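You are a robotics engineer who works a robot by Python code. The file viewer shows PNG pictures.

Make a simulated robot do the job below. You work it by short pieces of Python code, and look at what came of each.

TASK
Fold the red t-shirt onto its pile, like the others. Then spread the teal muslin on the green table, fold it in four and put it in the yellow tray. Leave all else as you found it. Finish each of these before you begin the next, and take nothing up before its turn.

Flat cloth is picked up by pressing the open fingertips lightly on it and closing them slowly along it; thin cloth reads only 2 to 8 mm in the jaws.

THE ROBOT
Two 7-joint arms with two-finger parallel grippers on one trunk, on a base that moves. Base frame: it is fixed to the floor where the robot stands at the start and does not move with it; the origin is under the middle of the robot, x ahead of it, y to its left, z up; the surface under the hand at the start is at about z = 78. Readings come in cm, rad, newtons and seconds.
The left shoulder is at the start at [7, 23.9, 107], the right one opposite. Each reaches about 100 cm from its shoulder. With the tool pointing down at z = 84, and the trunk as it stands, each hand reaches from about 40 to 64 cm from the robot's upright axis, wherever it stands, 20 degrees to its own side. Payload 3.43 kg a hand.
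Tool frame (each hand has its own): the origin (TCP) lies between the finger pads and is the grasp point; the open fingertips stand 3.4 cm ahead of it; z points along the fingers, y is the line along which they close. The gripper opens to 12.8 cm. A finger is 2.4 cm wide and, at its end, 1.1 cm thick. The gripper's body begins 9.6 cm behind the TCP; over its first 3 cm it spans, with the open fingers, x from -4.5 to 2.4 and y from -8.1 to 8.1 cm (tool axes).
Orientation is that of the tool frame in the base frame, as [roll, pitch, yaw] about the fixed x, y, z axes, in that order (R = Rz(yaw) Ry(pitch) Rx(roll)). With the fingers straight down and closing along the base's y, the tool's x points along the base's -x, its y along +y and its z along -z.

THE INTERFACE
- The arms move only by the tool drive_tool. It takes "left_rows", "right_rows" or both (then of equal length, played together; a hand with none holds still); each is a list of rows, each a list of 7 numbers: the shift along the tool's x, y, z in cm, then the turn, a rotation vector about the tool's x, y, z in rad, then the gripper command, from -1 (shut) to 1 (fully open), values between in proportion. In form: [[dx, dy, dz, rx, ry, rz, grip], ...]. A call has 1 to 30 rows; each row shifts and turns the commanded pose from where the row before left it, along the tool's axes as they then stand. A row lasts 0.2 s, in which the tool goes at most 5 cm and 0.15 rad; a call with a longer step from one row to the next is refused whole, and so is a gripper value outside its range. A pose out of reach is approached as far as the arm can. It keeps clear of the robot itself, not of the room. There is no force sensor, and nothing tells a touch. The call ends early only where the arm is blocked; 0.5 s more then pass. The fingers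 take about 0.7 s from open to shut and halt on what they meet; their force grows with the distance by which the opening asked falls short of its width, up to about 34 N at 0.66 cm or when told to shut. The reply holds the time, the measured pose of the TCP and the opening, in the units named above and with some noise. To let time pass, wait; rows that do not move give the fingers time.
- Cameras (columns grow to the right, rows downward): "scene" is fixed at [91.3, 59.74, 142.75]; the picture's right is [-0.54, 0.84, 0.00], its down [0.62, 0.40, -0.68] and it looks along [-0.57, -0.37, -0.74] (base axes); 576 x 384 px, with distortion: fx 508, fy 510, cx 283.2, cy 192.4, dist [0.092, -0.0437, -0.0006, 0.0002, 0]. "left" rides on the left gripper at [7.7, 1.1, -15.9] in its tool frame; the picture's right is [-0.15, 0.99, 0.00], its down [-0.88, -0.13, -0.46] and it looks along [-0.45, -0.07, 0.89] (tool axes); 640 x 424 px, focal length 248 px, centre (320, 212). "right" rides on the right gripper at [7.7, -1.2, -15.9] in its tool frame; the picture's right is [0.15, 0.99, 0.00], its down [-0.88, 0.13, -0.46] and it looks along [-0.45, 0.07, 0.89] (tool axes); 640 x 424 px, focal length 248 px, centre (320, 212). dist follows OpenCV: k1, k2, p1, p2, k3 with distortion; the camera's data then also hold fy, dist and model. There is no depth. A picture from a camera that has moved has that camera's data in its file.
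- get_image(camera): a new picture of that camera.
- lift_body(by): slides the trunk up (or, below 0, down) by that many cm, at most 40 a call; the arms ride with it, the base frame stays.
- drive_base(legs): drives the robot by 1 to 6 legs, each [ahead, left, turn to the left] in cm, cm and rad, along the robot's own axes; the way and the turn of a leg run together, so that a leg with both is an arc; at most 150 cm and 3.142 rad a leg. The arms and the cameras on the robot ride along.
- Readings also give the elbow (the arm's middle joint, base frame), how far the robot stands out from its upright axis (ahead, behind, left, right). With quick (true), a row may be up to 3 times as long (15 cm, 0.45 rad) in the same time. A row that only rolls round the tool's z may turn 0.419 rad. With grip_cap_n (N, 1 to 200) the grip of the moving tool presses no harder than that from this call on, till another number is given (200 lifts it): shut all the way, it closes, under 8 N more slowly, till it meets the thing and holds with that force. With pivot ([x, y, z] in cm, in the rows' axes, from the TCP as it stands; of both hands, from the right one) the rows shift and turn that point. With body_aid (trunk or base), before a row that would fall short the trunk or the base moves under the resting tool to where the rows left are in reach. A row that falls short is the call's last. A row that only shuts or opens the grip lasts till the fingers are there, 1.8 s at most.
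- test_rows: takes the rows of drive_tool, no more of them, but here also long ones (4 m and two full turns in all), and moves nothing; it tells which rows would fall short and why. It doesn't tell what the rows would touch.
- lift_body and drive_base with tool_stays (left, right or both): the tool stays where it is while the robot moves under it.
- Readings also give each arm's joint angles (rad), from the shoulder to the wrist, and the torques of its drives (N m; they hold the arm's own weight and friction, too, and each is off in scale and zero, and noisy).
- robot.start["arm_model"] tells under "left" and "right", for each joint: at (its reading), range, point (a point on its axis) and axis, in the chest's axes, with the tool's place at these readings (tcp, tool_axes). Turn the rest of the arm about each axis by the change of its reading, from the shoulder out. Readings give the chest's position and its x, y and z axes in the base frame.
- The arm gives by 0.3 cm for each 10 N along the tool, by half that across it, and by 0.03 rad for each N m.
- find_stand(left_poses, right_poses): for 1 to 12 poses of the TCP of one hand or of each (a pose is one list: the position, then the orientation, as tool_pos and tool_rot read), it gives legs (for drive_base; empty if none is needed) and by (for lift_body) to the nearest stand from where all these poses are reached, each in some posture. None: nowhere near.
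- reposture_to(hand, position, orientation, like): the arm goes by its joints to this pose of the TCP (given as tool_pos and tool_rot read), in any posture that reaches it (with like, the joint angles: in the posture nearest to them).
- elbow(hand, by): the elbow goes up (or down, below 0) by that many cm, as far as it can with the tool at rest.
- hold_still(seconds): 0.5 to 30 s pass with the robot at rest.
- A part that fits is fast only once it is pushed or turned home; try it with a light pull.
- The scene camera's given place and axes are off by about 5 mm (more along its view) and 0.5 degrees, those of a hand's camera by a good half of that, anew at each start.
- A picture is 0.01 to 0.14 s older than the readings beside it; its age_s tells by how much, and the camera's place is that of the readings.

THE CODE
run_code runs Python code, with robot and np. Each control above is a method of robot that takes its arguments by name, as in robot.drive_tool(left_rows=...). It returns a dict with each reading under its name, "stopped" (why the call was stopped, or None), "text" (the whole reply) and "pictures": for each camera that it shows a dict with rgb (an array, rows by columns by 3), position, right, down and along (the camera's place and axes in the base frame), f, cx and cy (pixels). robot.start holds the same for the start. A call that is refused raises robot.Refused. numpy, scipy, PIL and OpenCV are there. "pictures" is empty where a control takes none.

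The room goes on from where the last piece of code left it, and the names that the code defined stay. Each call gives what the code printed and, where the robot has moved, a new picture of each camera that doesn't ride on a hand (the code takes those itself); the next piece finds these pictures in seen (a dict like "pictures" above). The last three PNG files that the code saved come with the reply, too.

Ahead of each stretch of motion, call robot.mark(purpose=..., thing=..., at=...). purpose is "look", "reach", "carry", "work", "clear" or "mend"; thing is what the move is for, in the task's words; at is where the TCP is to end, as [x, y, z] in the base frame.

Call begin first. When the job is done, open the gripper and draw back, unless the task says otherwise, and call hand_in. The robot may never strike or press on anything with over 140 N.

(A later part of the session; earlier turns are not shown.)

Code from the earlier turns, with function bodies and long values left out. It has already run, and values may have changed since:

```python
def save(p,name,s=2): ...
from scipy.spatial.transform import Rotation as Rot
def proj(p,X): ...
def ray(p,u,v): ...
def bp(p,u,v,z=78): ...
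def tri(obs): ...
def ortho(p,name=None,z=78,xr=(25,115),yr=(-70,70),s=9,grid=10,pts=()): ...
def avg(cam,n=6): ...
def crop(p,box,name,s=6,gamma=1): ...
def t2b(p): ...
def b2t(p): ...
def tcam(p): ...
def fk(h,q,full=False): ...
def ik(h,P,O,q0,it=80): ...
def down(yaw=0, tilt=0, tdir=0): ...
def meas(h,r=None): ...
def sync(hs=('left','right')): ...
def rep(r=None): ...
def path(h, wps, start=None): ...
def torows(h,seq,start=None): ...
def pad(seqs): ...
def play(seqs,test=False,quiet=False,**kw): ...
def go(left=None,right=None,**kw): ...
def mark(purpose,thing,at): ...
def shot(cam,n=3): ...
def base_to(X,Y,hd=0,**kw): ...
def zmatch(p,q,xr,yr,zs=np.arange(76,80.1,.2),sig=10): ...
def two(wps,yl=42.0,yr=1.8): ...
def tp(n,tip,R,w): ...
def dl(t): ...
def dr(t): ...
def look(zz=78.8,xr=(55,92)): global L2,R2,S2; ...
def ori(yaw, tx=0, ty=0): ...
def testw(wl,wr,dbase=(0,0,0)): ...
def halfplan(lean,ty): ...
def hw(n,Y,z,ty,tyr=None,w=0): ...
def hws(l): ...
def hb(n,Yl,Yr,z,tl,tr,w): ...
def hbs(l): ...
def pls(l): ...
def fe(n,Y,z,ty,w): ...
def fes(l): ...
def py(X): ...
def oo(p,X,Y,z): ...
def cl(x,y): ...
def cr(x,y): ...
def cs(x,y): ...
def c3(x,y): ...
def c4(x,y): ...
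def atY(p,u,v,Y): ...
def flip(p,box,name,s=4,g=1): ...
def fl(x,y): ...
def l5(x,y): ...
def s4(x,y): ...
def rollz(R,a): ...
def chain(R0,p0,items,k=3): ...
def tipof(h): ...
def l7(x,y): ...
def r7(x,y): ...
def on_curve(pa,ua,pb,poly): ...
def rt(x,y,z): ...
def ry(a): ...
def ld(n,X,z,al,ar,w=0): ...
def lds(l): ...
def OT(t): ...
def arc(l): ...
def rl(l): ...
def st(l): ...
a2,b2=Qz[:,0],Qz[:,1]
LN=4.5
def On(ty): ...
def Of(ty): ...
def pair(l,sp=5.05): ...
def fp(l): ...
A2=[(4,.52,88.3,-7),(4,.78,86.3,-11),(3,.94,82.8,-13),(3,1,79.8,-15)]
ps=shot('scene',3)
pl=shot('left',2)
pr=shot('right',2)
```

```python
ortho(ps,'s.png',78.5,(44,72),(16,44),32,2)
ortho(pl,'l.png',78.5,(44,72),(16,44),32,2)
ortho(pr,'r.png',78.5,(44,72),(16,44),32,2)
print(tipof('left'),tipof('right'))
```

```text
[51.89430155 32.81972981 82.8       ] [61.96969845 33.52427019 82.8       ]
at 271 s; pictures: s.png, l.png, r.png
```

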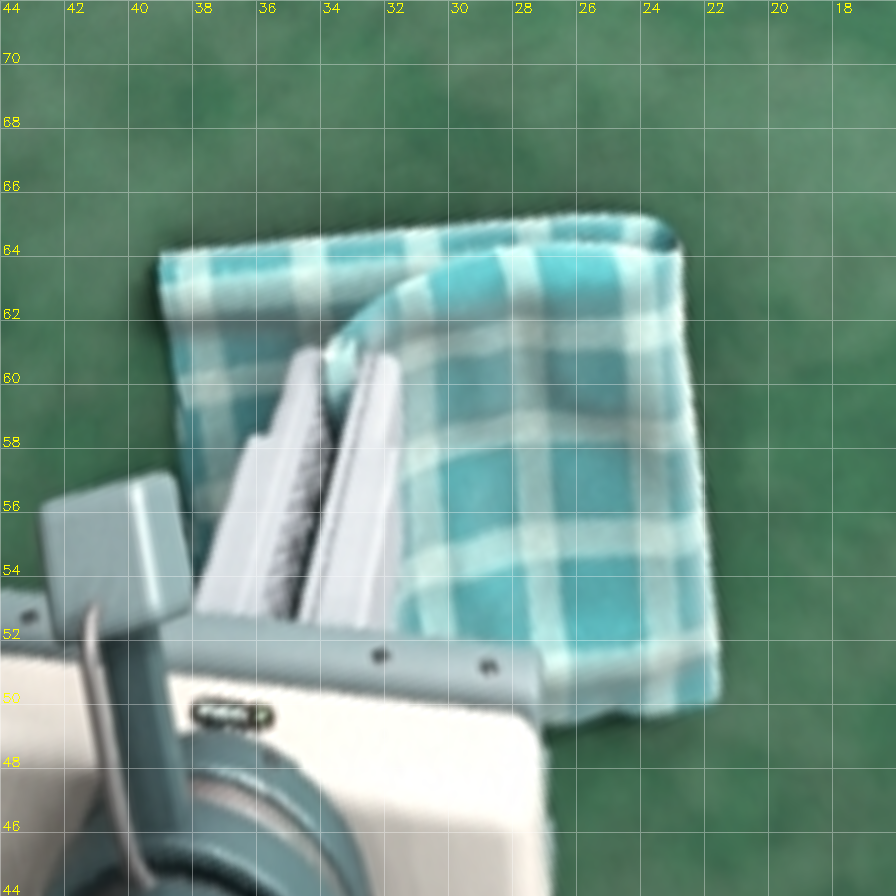

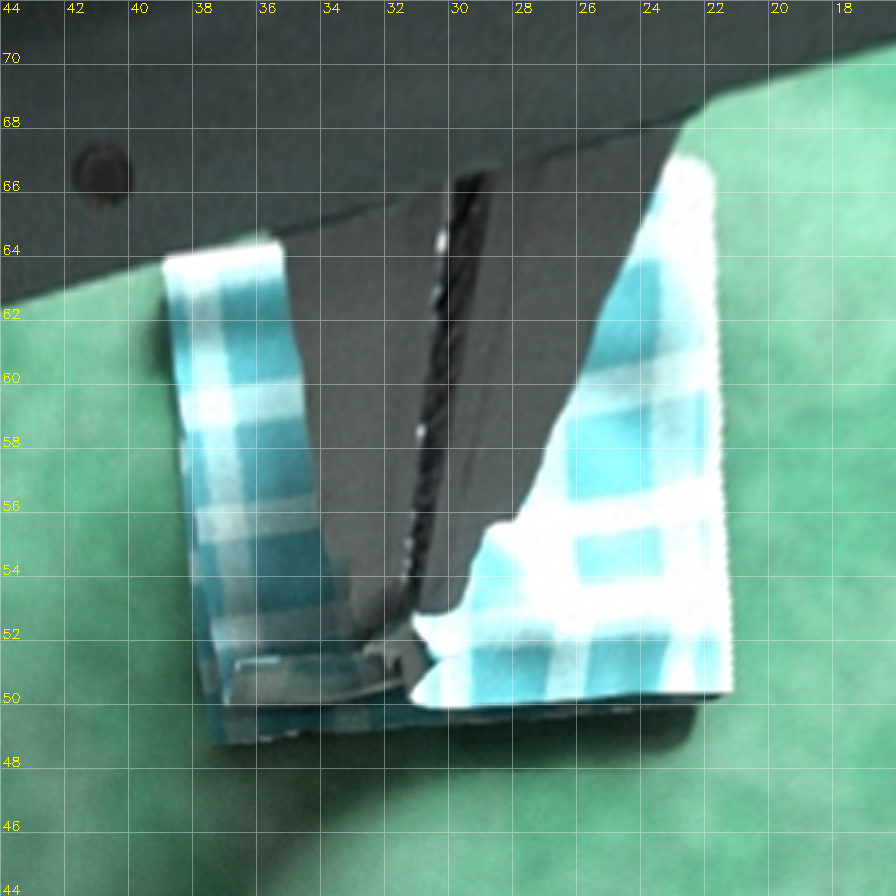

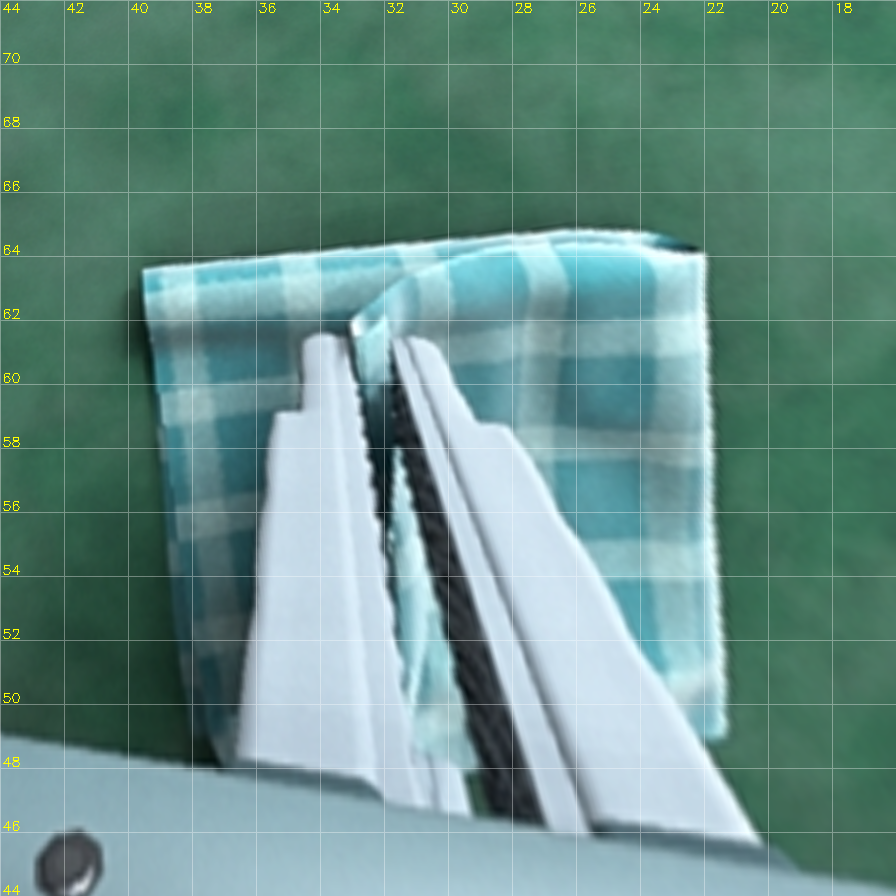

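```python
mark('work','teal muslin',[56.8,34.7,83.1])
go(*pair([(4,56.8,34.7,79.8,-15,0)]))
mark('clear','teal muslin',[56.6,38,88])
go(*pair([(3,56.8,34.8,79.9,-15,2.6),(3,56.65,37.2,81.2,-10,3.4),(3,56.6,38.2,84.5,-4,3.0)]))
ps=shot('scene',3)
crop(ps,(220,140,440,340),'s.png',5,0.8)
pl=shot('left',2); pr=shot('right',2)
crop(pl,(200,60,440,260),'l.png',5,0.8); crop(pr,(220,60,460,260),'r.png',5,0.8)
```

```text
left [51.29 35.11 83.  ] err [-0.15 -0.09 -0.07] rot err [-0.2  0.  -0.1] w 0.28 q [ 1.13  0.83 -1.5   2.15  1.15 -1.25  1.41] tq [25.9  3.3 10.8  3.3 -0.2  0.3  0.1] elb [ 38.  73. 109.]
right [62.02 36.12 83.14] err [-0.02  0.18  0.07] rot err [ 0.2 -0.2 -0. ] w 0.84 q [ 1.34 -0.34 -1.68  0.82  1.38 -1.66 -2.02] tq [25.  -3.3  7.3  0.4 -0.1 -0.2 -0.2] elb [ 47.  13. 112.]
t 272.8 chest [  2.6  19.7 121.9] hd 0.2
left [51.16 38.   87.77] err [-0.12 -0.07 -0.11] rot err [-0.3 -0.1 -0. ] w 2.96 q [ 1.28  0.8  -1.52  2.21  1.24 -1.48  1.47] tq [27.2  1.6 11.2  2.4 -0.   0.1  0. ] elb [ 40.  72. 113.]
right [61.89 39.03 87.95] err [0.01 0.22 0.07] rot err [-0.1  0.2 -0.1] w 2.96 q [ 1.4  -0.27 -1.59  0.95  1.46 -1.59 -1.98] tq [25.6 -2.2  8.6  0.4  0.2 -0.2 -0.2] elb [ 49.  10. 115.]
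t 280.8 chest [  2.6  19.7 121.8] hd 0.2
at 281 s; pictures: scene, s.png, l.png, r.png
```

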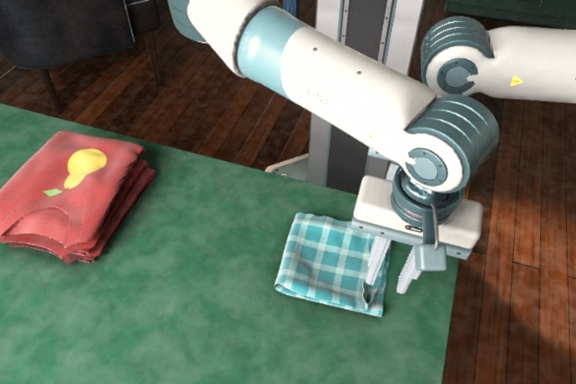

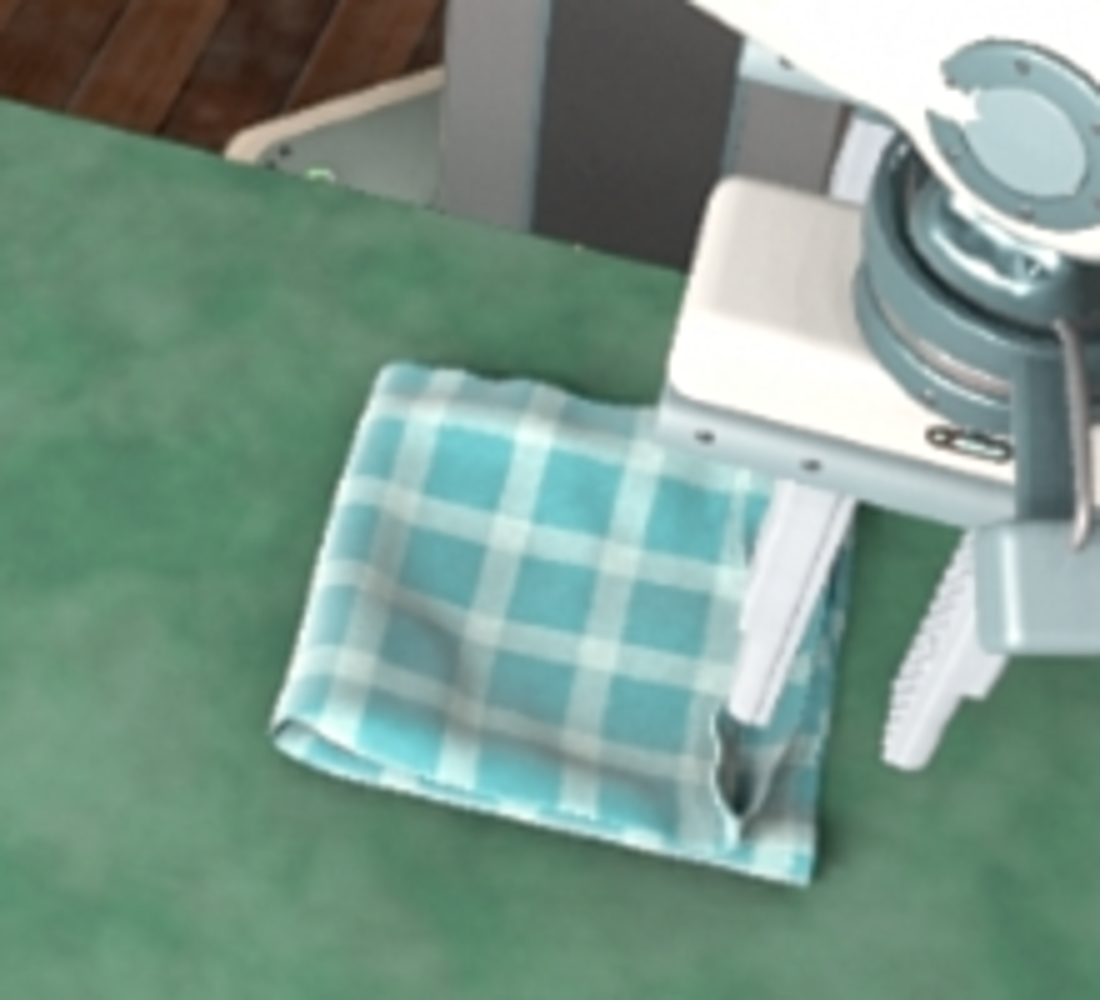

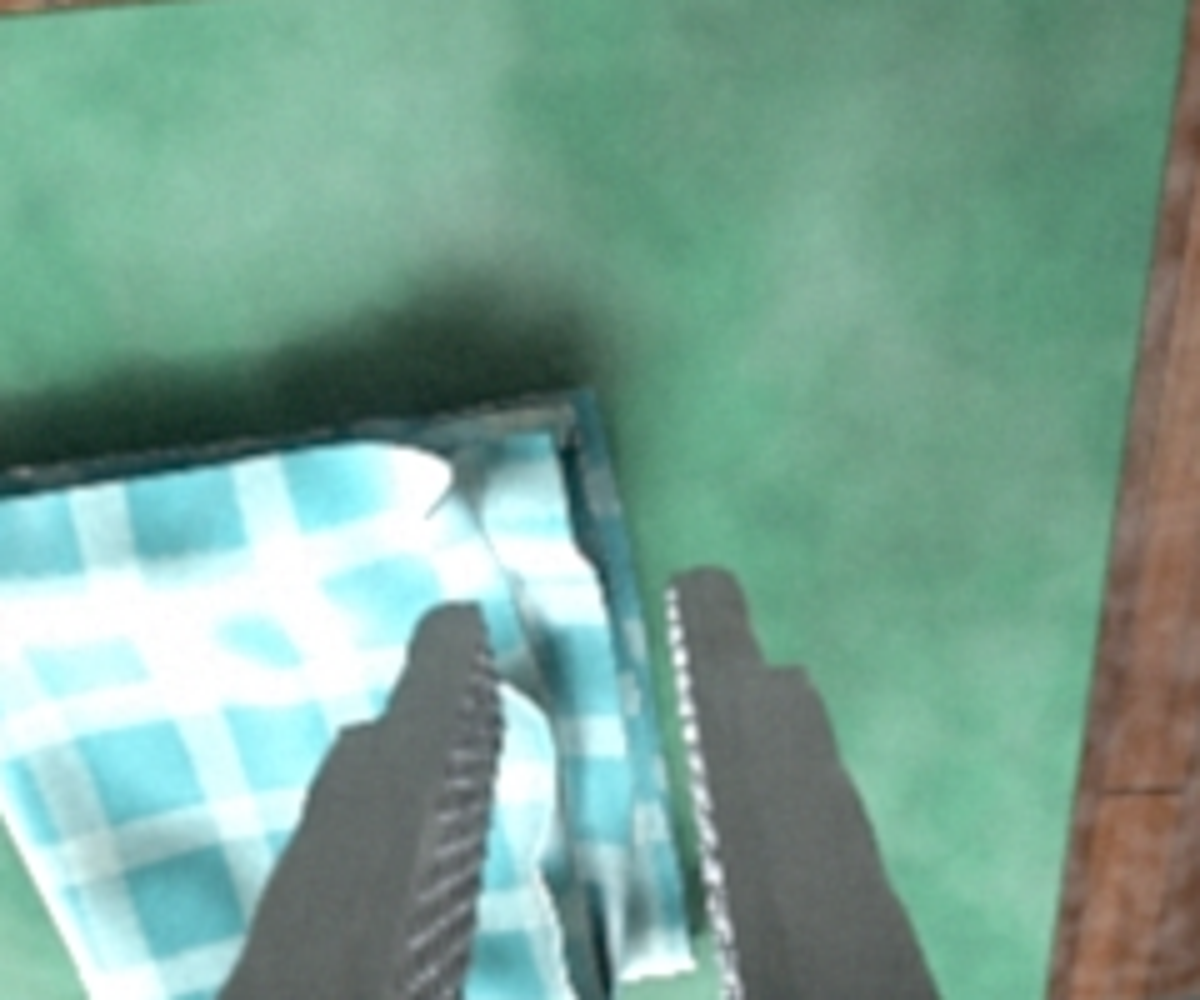

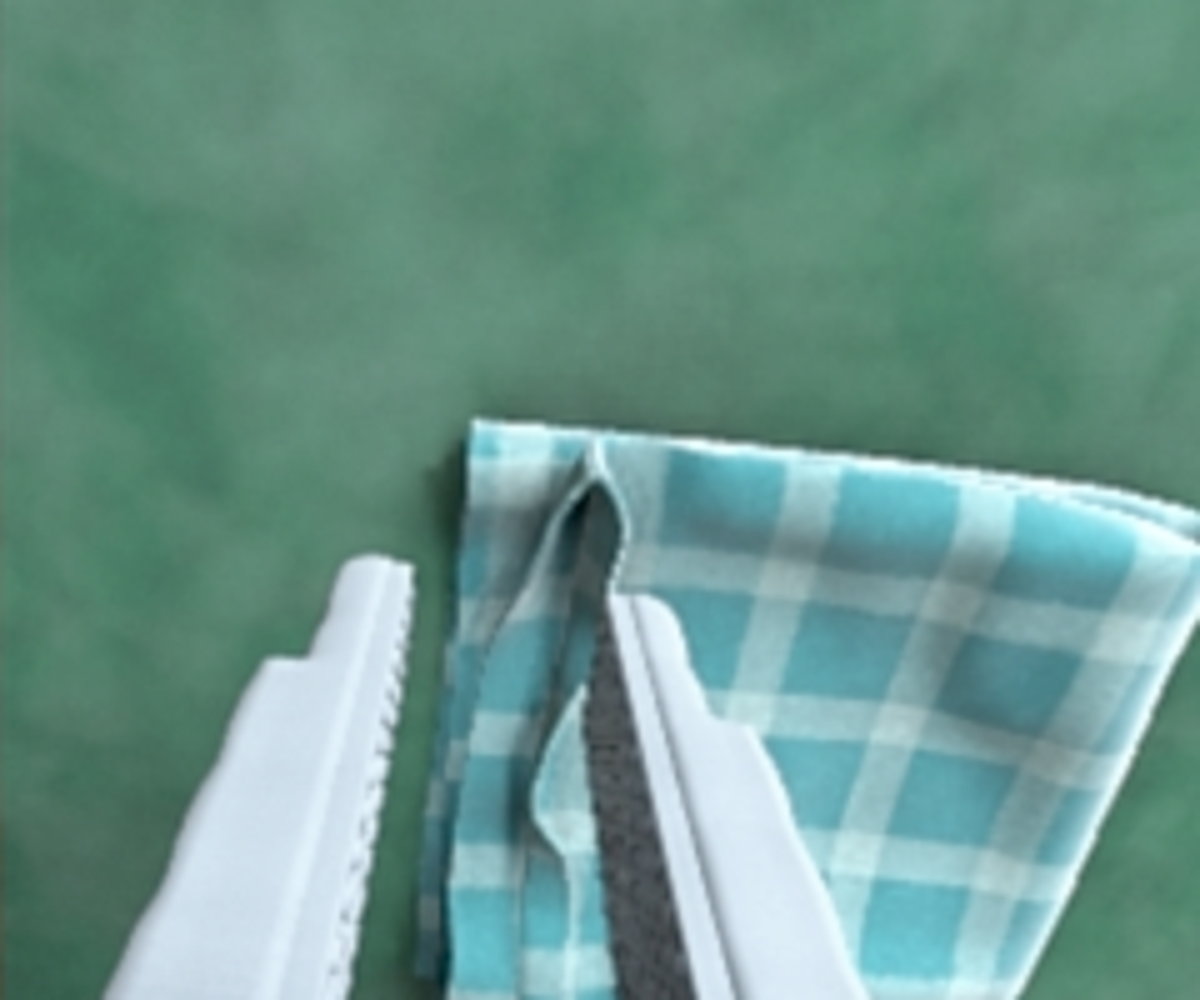

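```python
ps=shot('scene',5); pl=shot('left',5); pr=shot('right',5)
ortho(ps,'s.png',79,(46,68),(20,42),44,2)
def og(p,name,z,xr,yr,s,grid,g):
    q=dict(p); q['rgb']=(255*(np.asarray(p['rgb'])/255.)**g).astype(np.uint8); ortho(q,name,z,xr,yr,s,grid)
og(pl,'l.png',79,(46,68),(20,42),44,2,1.6)
og(pr,'r.png',79,(46,68),(20,42),44,2,1.0)
```

```text
at 281 s; pictures: s.png, l.png, r.png
```

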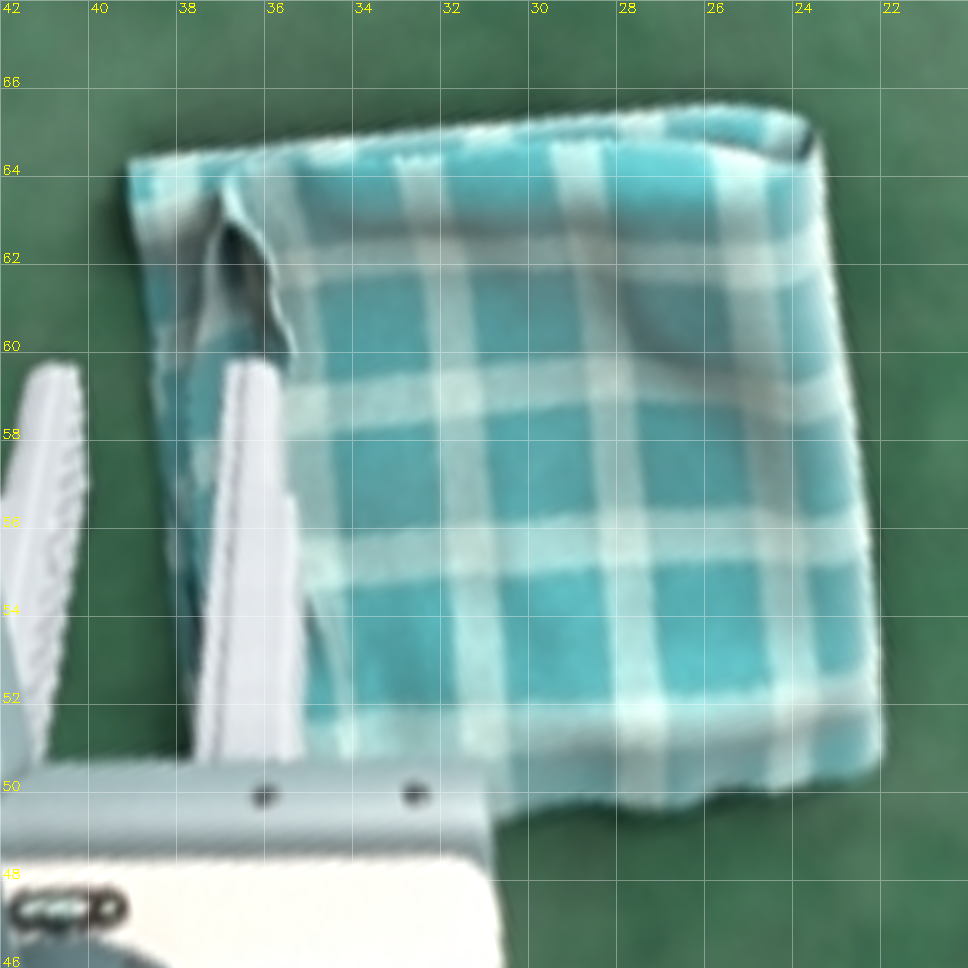

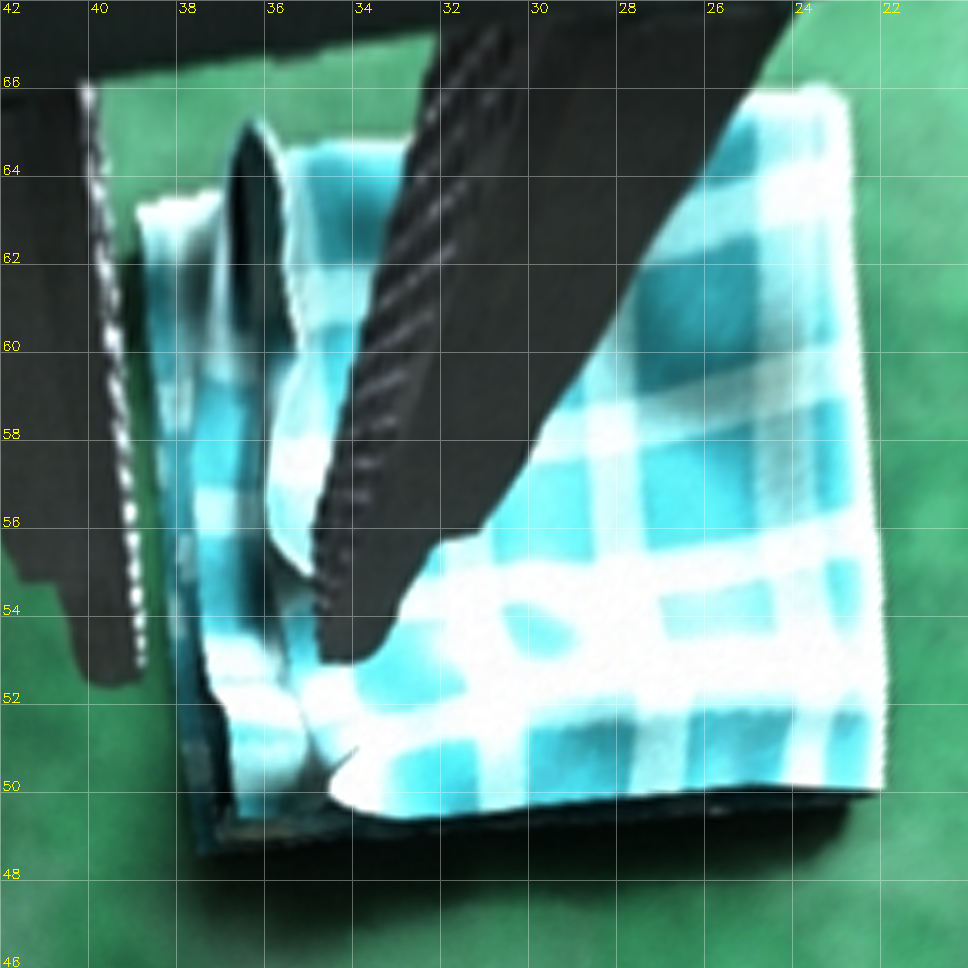

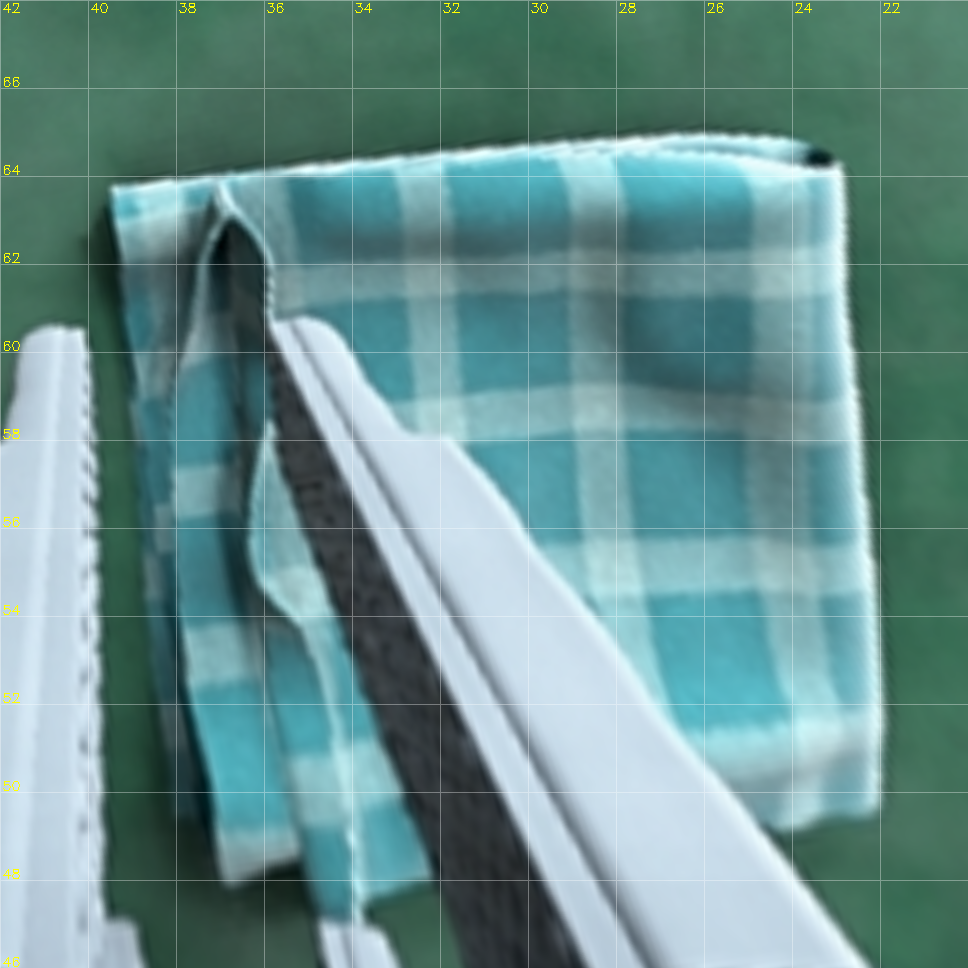

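```python
def pair2(l,dzl=.1,dzr=-.08,sp=5.05):
    return [tp(n,np.array([X,Y,z+dzl])-sp*a2,On(ty),w) for n,X,Y,z,ty,w in l],[tp(n,np.array([X,Y,z+dzr])+sp*a2,Of(ty),w) for n,X,Y,z,ty,w in l]
S=[(4,57.3,32.3,83.0,1,1.2),(3,57.35,32.0,79.6,3,1.2),(2,57.35,32.0,78.55,3,1.2),(1,57.35,32.0,78.55,3,1.2),
   (3,57.28,33.0,78.55,1.8,3.2),(3,57.21,34.0,78.55,1.3,5.2),(3,57.14,35.0,78.55,1,7.2),(1,57.14,35.0,78.55,1,7.2),(4,57.1,34.5,84.0,1,7.2)]
wl,wr=pair2(S)
go(wl,wr,test=True)
mark('work','teal muslin',[57.1,35,82])
go(wl,wr)
ps=shot('scene',4); pl=shot('left',4); pr=shot('right',4)
ortho(ps,'s.png',79,(46,68),(20,42),44,2)
og(pl,'l.png',79,(46,68),(20,42),44,2,1.6)
og(pr,'r.png',79,(46,68),(20,42),44,2,1.0)
```

```text
left rows 24 max step 2.26 0.022
right rows 24 max step 2.26 0.022
every row is in reach
left [51.67 34.03 87.44] err [-0.13 -0.04 -0.05] rot err [-0.1  0.1  0. ] w 7.24 q [ 1.31  0.65 -1.57  2.15  1.23 -1.57  1.57] tq [29.1  0.9 11.2  1.9 -0.1 -0.1  0. ] elb [ 44.  67. 112.]
right [62.39 35.   87.36] err [-0.01  0.18  0.05] rot err [-0.2 -0.2  0.1] w 7.24 q [ 1.37 -0.11 -1.55  1.15  1.44 -1.54 -1.95] tq [26.5 -2.1  9.9  0.6  0.2  0.  -0.2] elb [ 50.   4. 113.]
t 286.7 chest [  2.6  19.6 121.8] hd 0.2
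at 287 s; pictures: scene, s.png, l.png, r.png
```

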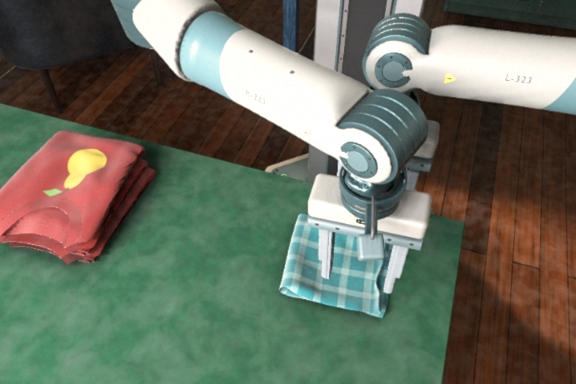

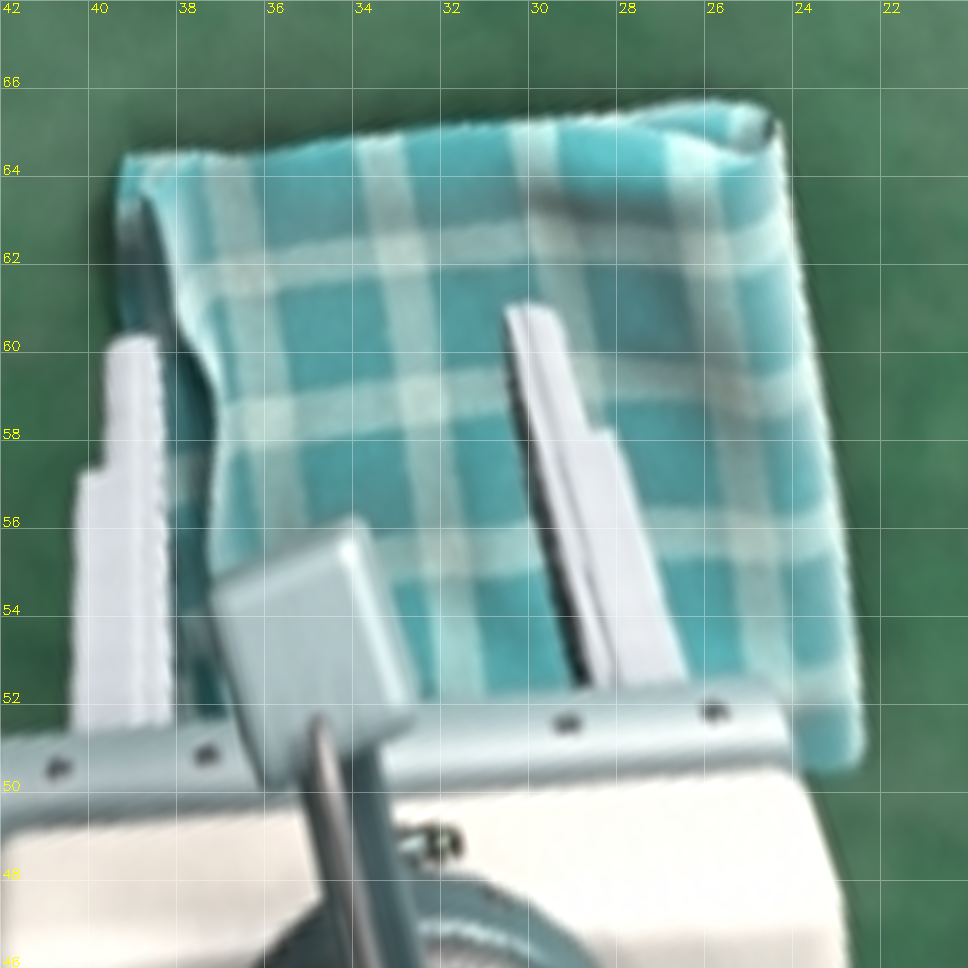

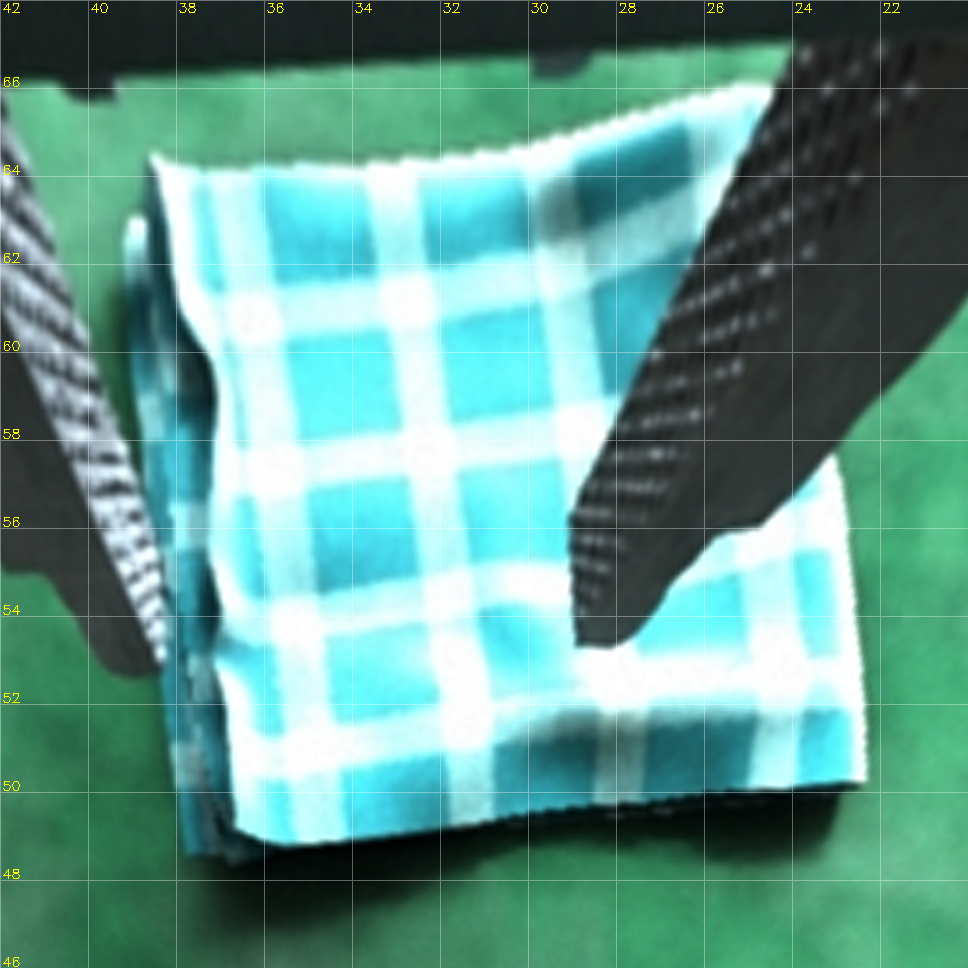

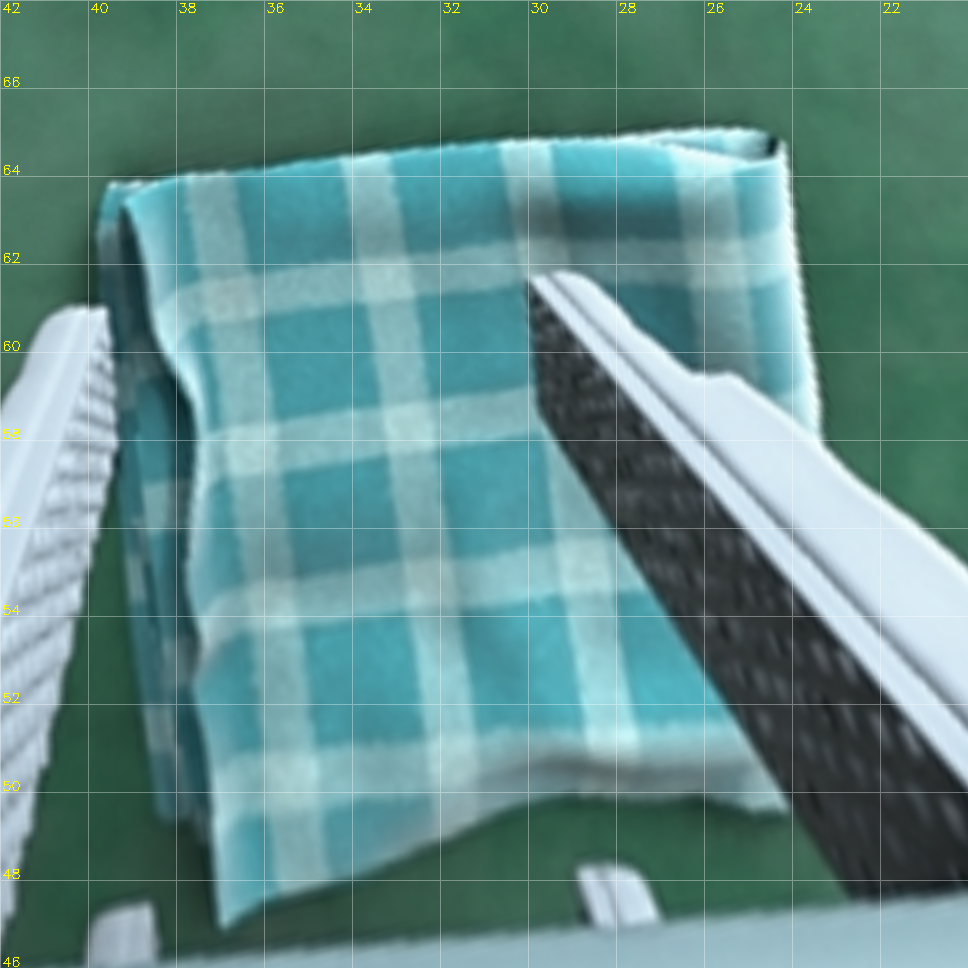

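```python
Q3=Rot.from_euler('z',np.radians(7.4)).as_matrix(); a3=Q3[:,0]; b3=Q3[:,1]
def O3(ty): return Q3@ori(180,0,ty)
E=np.array([57.6,23.7,0])
def gp(n,w,ty,zin,v=3.6,wc=None):
    t=np.radians(ty); c=E+(v-w/2*np.cos(t))*b3; c[2]=zin-w/2*np.sin(t)
    return tp(n,c,O3(ty),w if wc is None else wc)
WL=[(3,[49.5,38,92],ori(3,8,0),7.2),(5,[47.6,42,104],ori(0,20,0),7.2)]
WR=[tp(3,[61.6,30,84.2],Rot.from_euler('z',np.radians(5)).as_matrix()@ori(180,-3,2.5),6.4),gp(5,4.9,4.8,82.8)]
go(WL,WR,test=True)
G=[gp(4,4.9,4.8,78.5),gp(3,3.8,5.9,78.5),gp(3,2.7,8,78.52),gp(3,1.8,12,78.6),gp(3,1.0,18,78.67),gp(2,.6,23,78.7,wc=0)]
L=[tp(4,[58,29,85],O3(20),0),tp(4,[62,28,94],O3(15),0),tp(5,[72,18,98],ori(182,5,15),0)]
print(testw(None,WR+G+L))
for tx in (0,10):
  for dz in (0,-8,-15):
    T=[tp(4,[88.5,-22,98],ori(180,tx,15),0),tp(4,[88.5,-29,92],ori(180,tx,20),0),tp(4,[88.5,-37,87],ori(180,tx,27),0),tp(4,[88.5,-42,80.5],ori(180,tx,30),0),tp(4,[88,-45,92],ori(180,tx,20),3)]
    print(tx,dz,testw(None,T,dbase=(15.4,-39.4,dz)))
```

```text
left rows 8 max step 2.91 0.043
right rows 8 max step 1.83 0.015
left hand would fall short: row 8 (row 8: joint 4 at its end (1 is at the shoulder); short by 1.0 cm and 0.017 rad; the last pose is in reach with the trunk moved by -5.0 cm; with body_aid the robot looks for a place from which the rows are in reach)
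every row is in reach
0 0 every row is in reach
0 -8 every row is in reach
0 -15 every row is in reach
10 0 every row is in reach
10 -8 every row is in reach
10 -15 every row is in reach
at 287 s; pictures: scene
```

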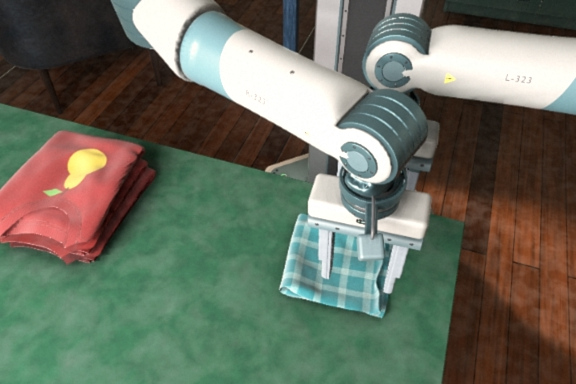

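```python
WL=[(3,[50.3,38.5,92],ori(3,7,0),7.2),(5,[51.5,43,103],ori(0,17,0),7.2)]
go(WL,WR,test=True)
mark('reach','teal muslin',WR[-1][1])
go(WL,WR)
ps=shot('scene',4); pl=shot('left',4); pr=shot('right',4)
ortho(ps,'s.png',79,(46,68),(18,40),44,2)
og(pl,'l.png',79,(46,68),(18,40),44,2,1.6)
og(pr,'r.png',79,(46,68),(18,40),44,2,1.0)
```

```text
left rows 8 max step 2.69 0.036
right rows 8 max step 1.83 0.015
every row is in reach
left [ 51.36  42.94 102.91] err [-0.14 -0.06 -0.09] rot err [-0.2 -0.   0.1] w 7.24 q [ 1.55  0.93 -1.41  2.39  1.37 -1.64  1.44] tq [25.2  0.2 10.4 -0.3 -0.6 -0.2  0.1] elb [ 37.  76. 122.]
right [57.53 24.63 86.  ] err [0.05 0.06 0.02] rot err [ 0.  -0.2 -0.2] w 4.92 q [ 1.33  0.22 -1.57  1.67  1.34 -1.46 -1.81] tq [23.8 -1.2 11.5  1.2  0.1 -0.1 -0.2] elb [ 50. -11. 112.]
t 288.9 chest [  2.6  19.6 121.7] hd 0.2
at 289 s; pictures: scene, s.png, l.png, r.png
```

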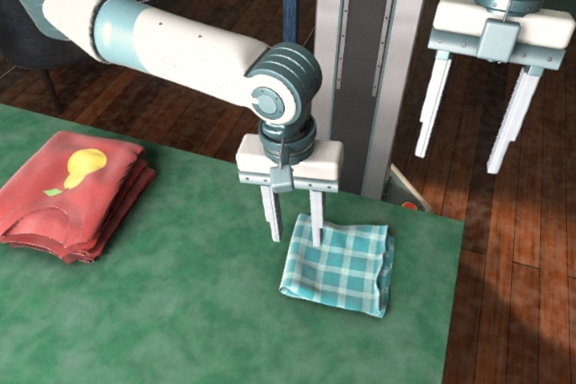

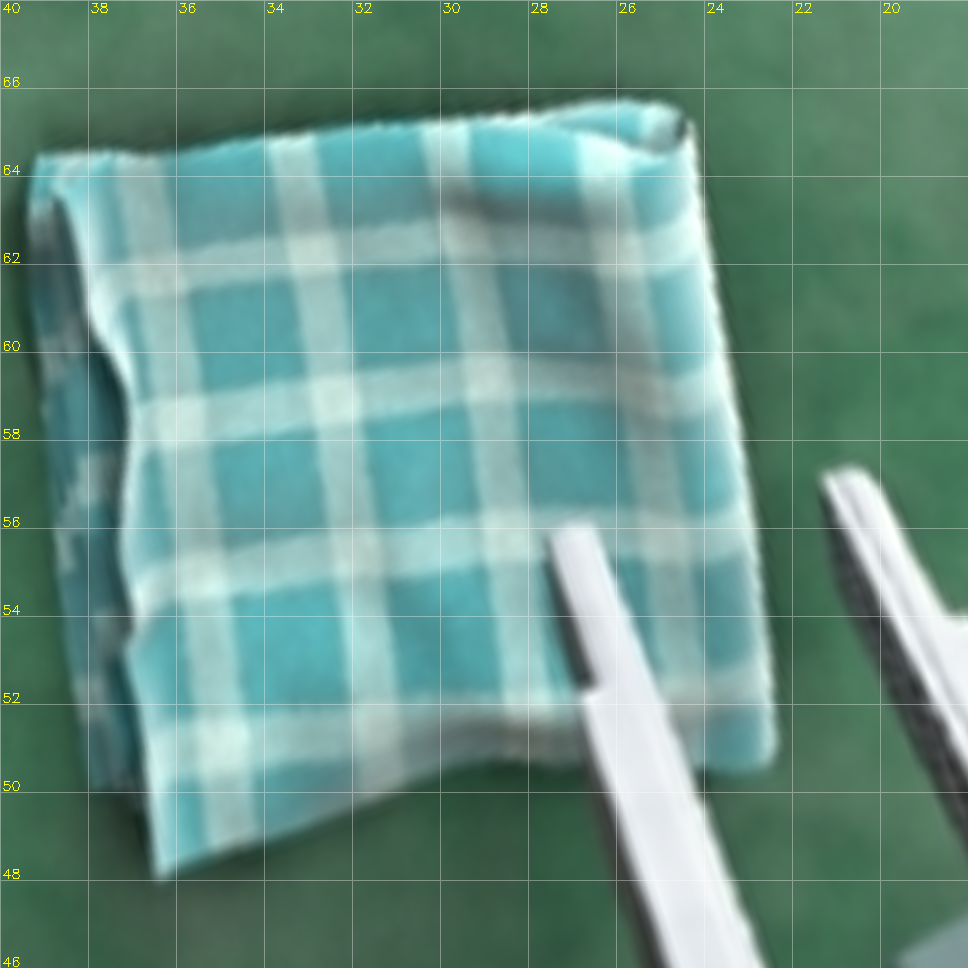

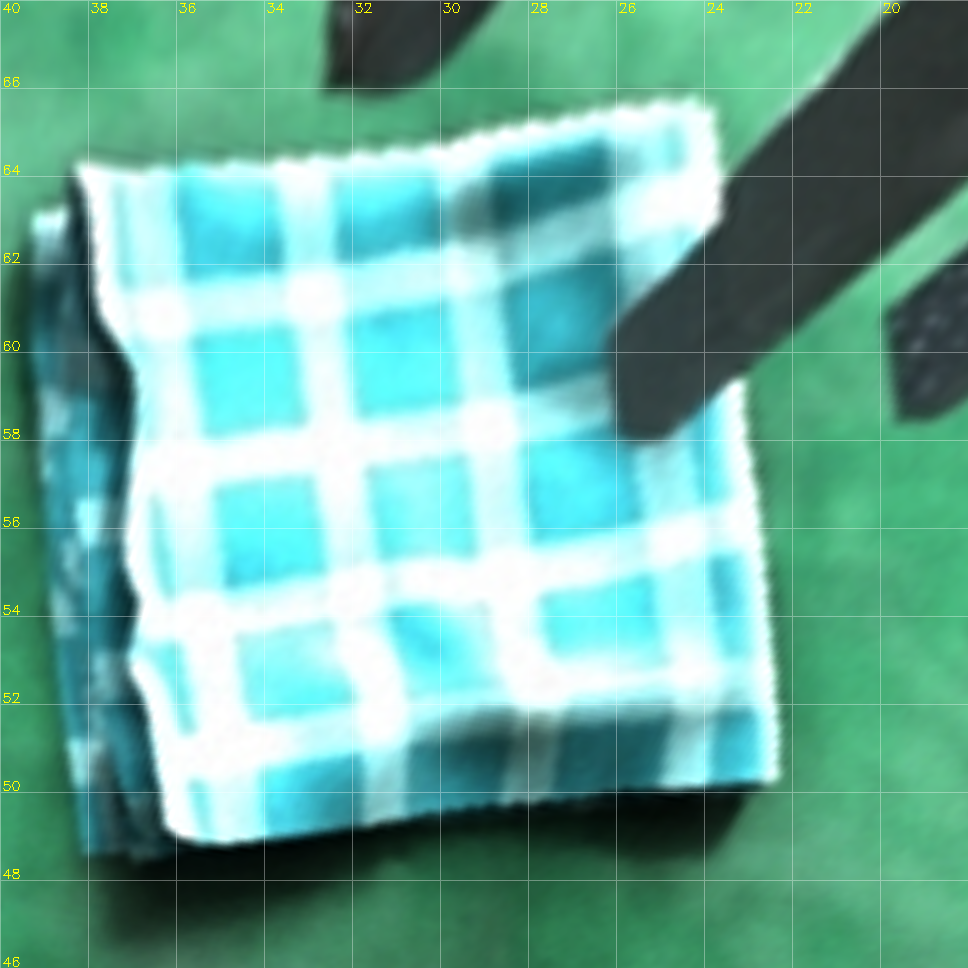

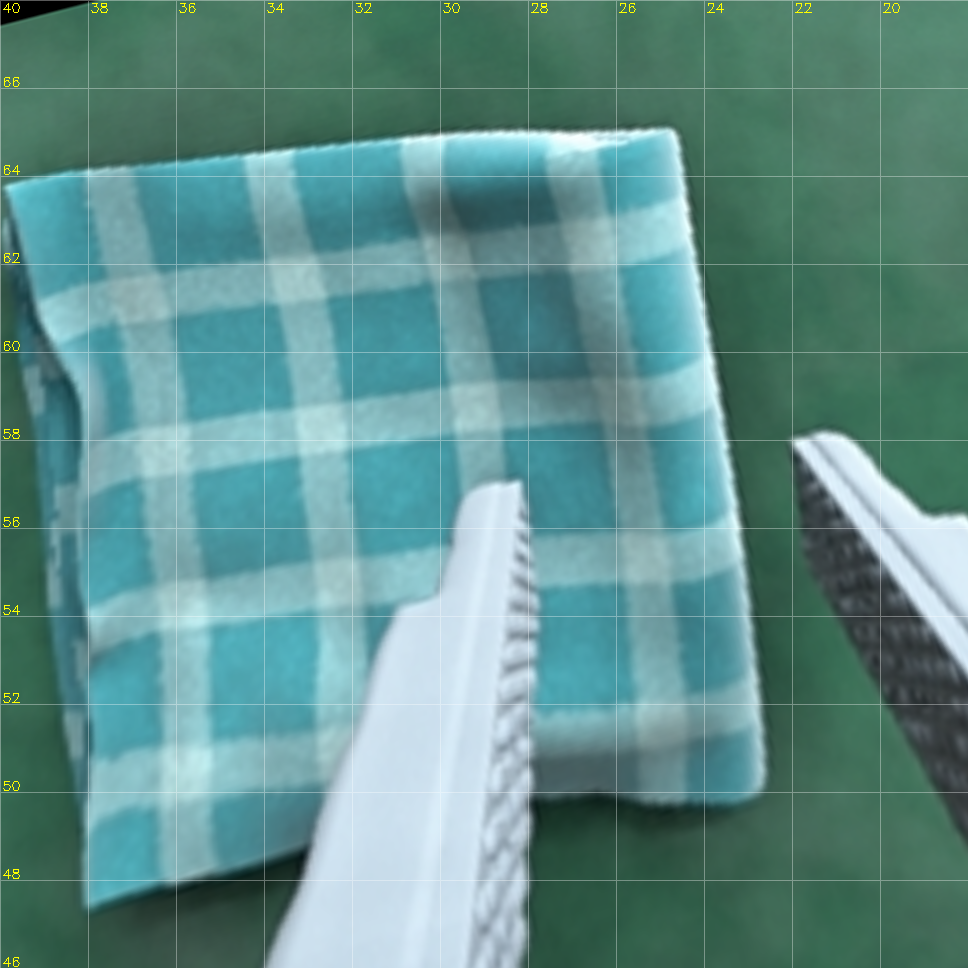

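```python
mark('reach','teal muslin',G[-1][1])
go(None,G+[(2,None,None,0)])
ps=shot('scene',3); pr=shot('right',3); pl=shot('left',3)
crop(ps,(230,170,420,340),'s.png',6,0.9)
crop(pr,(180,80,420,260),'r.png',5,0.9)
u=proj(pl,np.array([57.6,28,79.])); print(u)
crop(pl,(int(u[0])-80,int(u[1])-70,int(u[0])+80,int(u[1])+70),'l.png',7,1.3)
```

```text
left [ 51.36  42.95 102.87] err [-0.14 -0.05 -0.13] rot err [-0.2 -0.   0.1] w 7.24 q [ 1.55  0.93 -1.41  2.39  1.37 -1.64  1.44] tq [24.7  0.3 10.3 -0.3 -0.4 -0.1 -0. ] elb [ 37.  76. 122.]
right [57.33 25.76 81.74] err [-0.01  0.08  0.03] rot err [-0.2 -0.1 -0.1] w 0.64 q [ 1.17  0.34 -1.51  1.68  1.33 -1.17 -1.96] tq [23.6 -0.2 10.4  2.5  0.3  0.6 -0.2] elb [ 47. -15. 106.]
t 293.0 chest [  2.6  19.6 121.8] hd 0.2
[227.7951661  146.42253962]
at 293 s; pictures: scene, s.png, r.png, l.png
```

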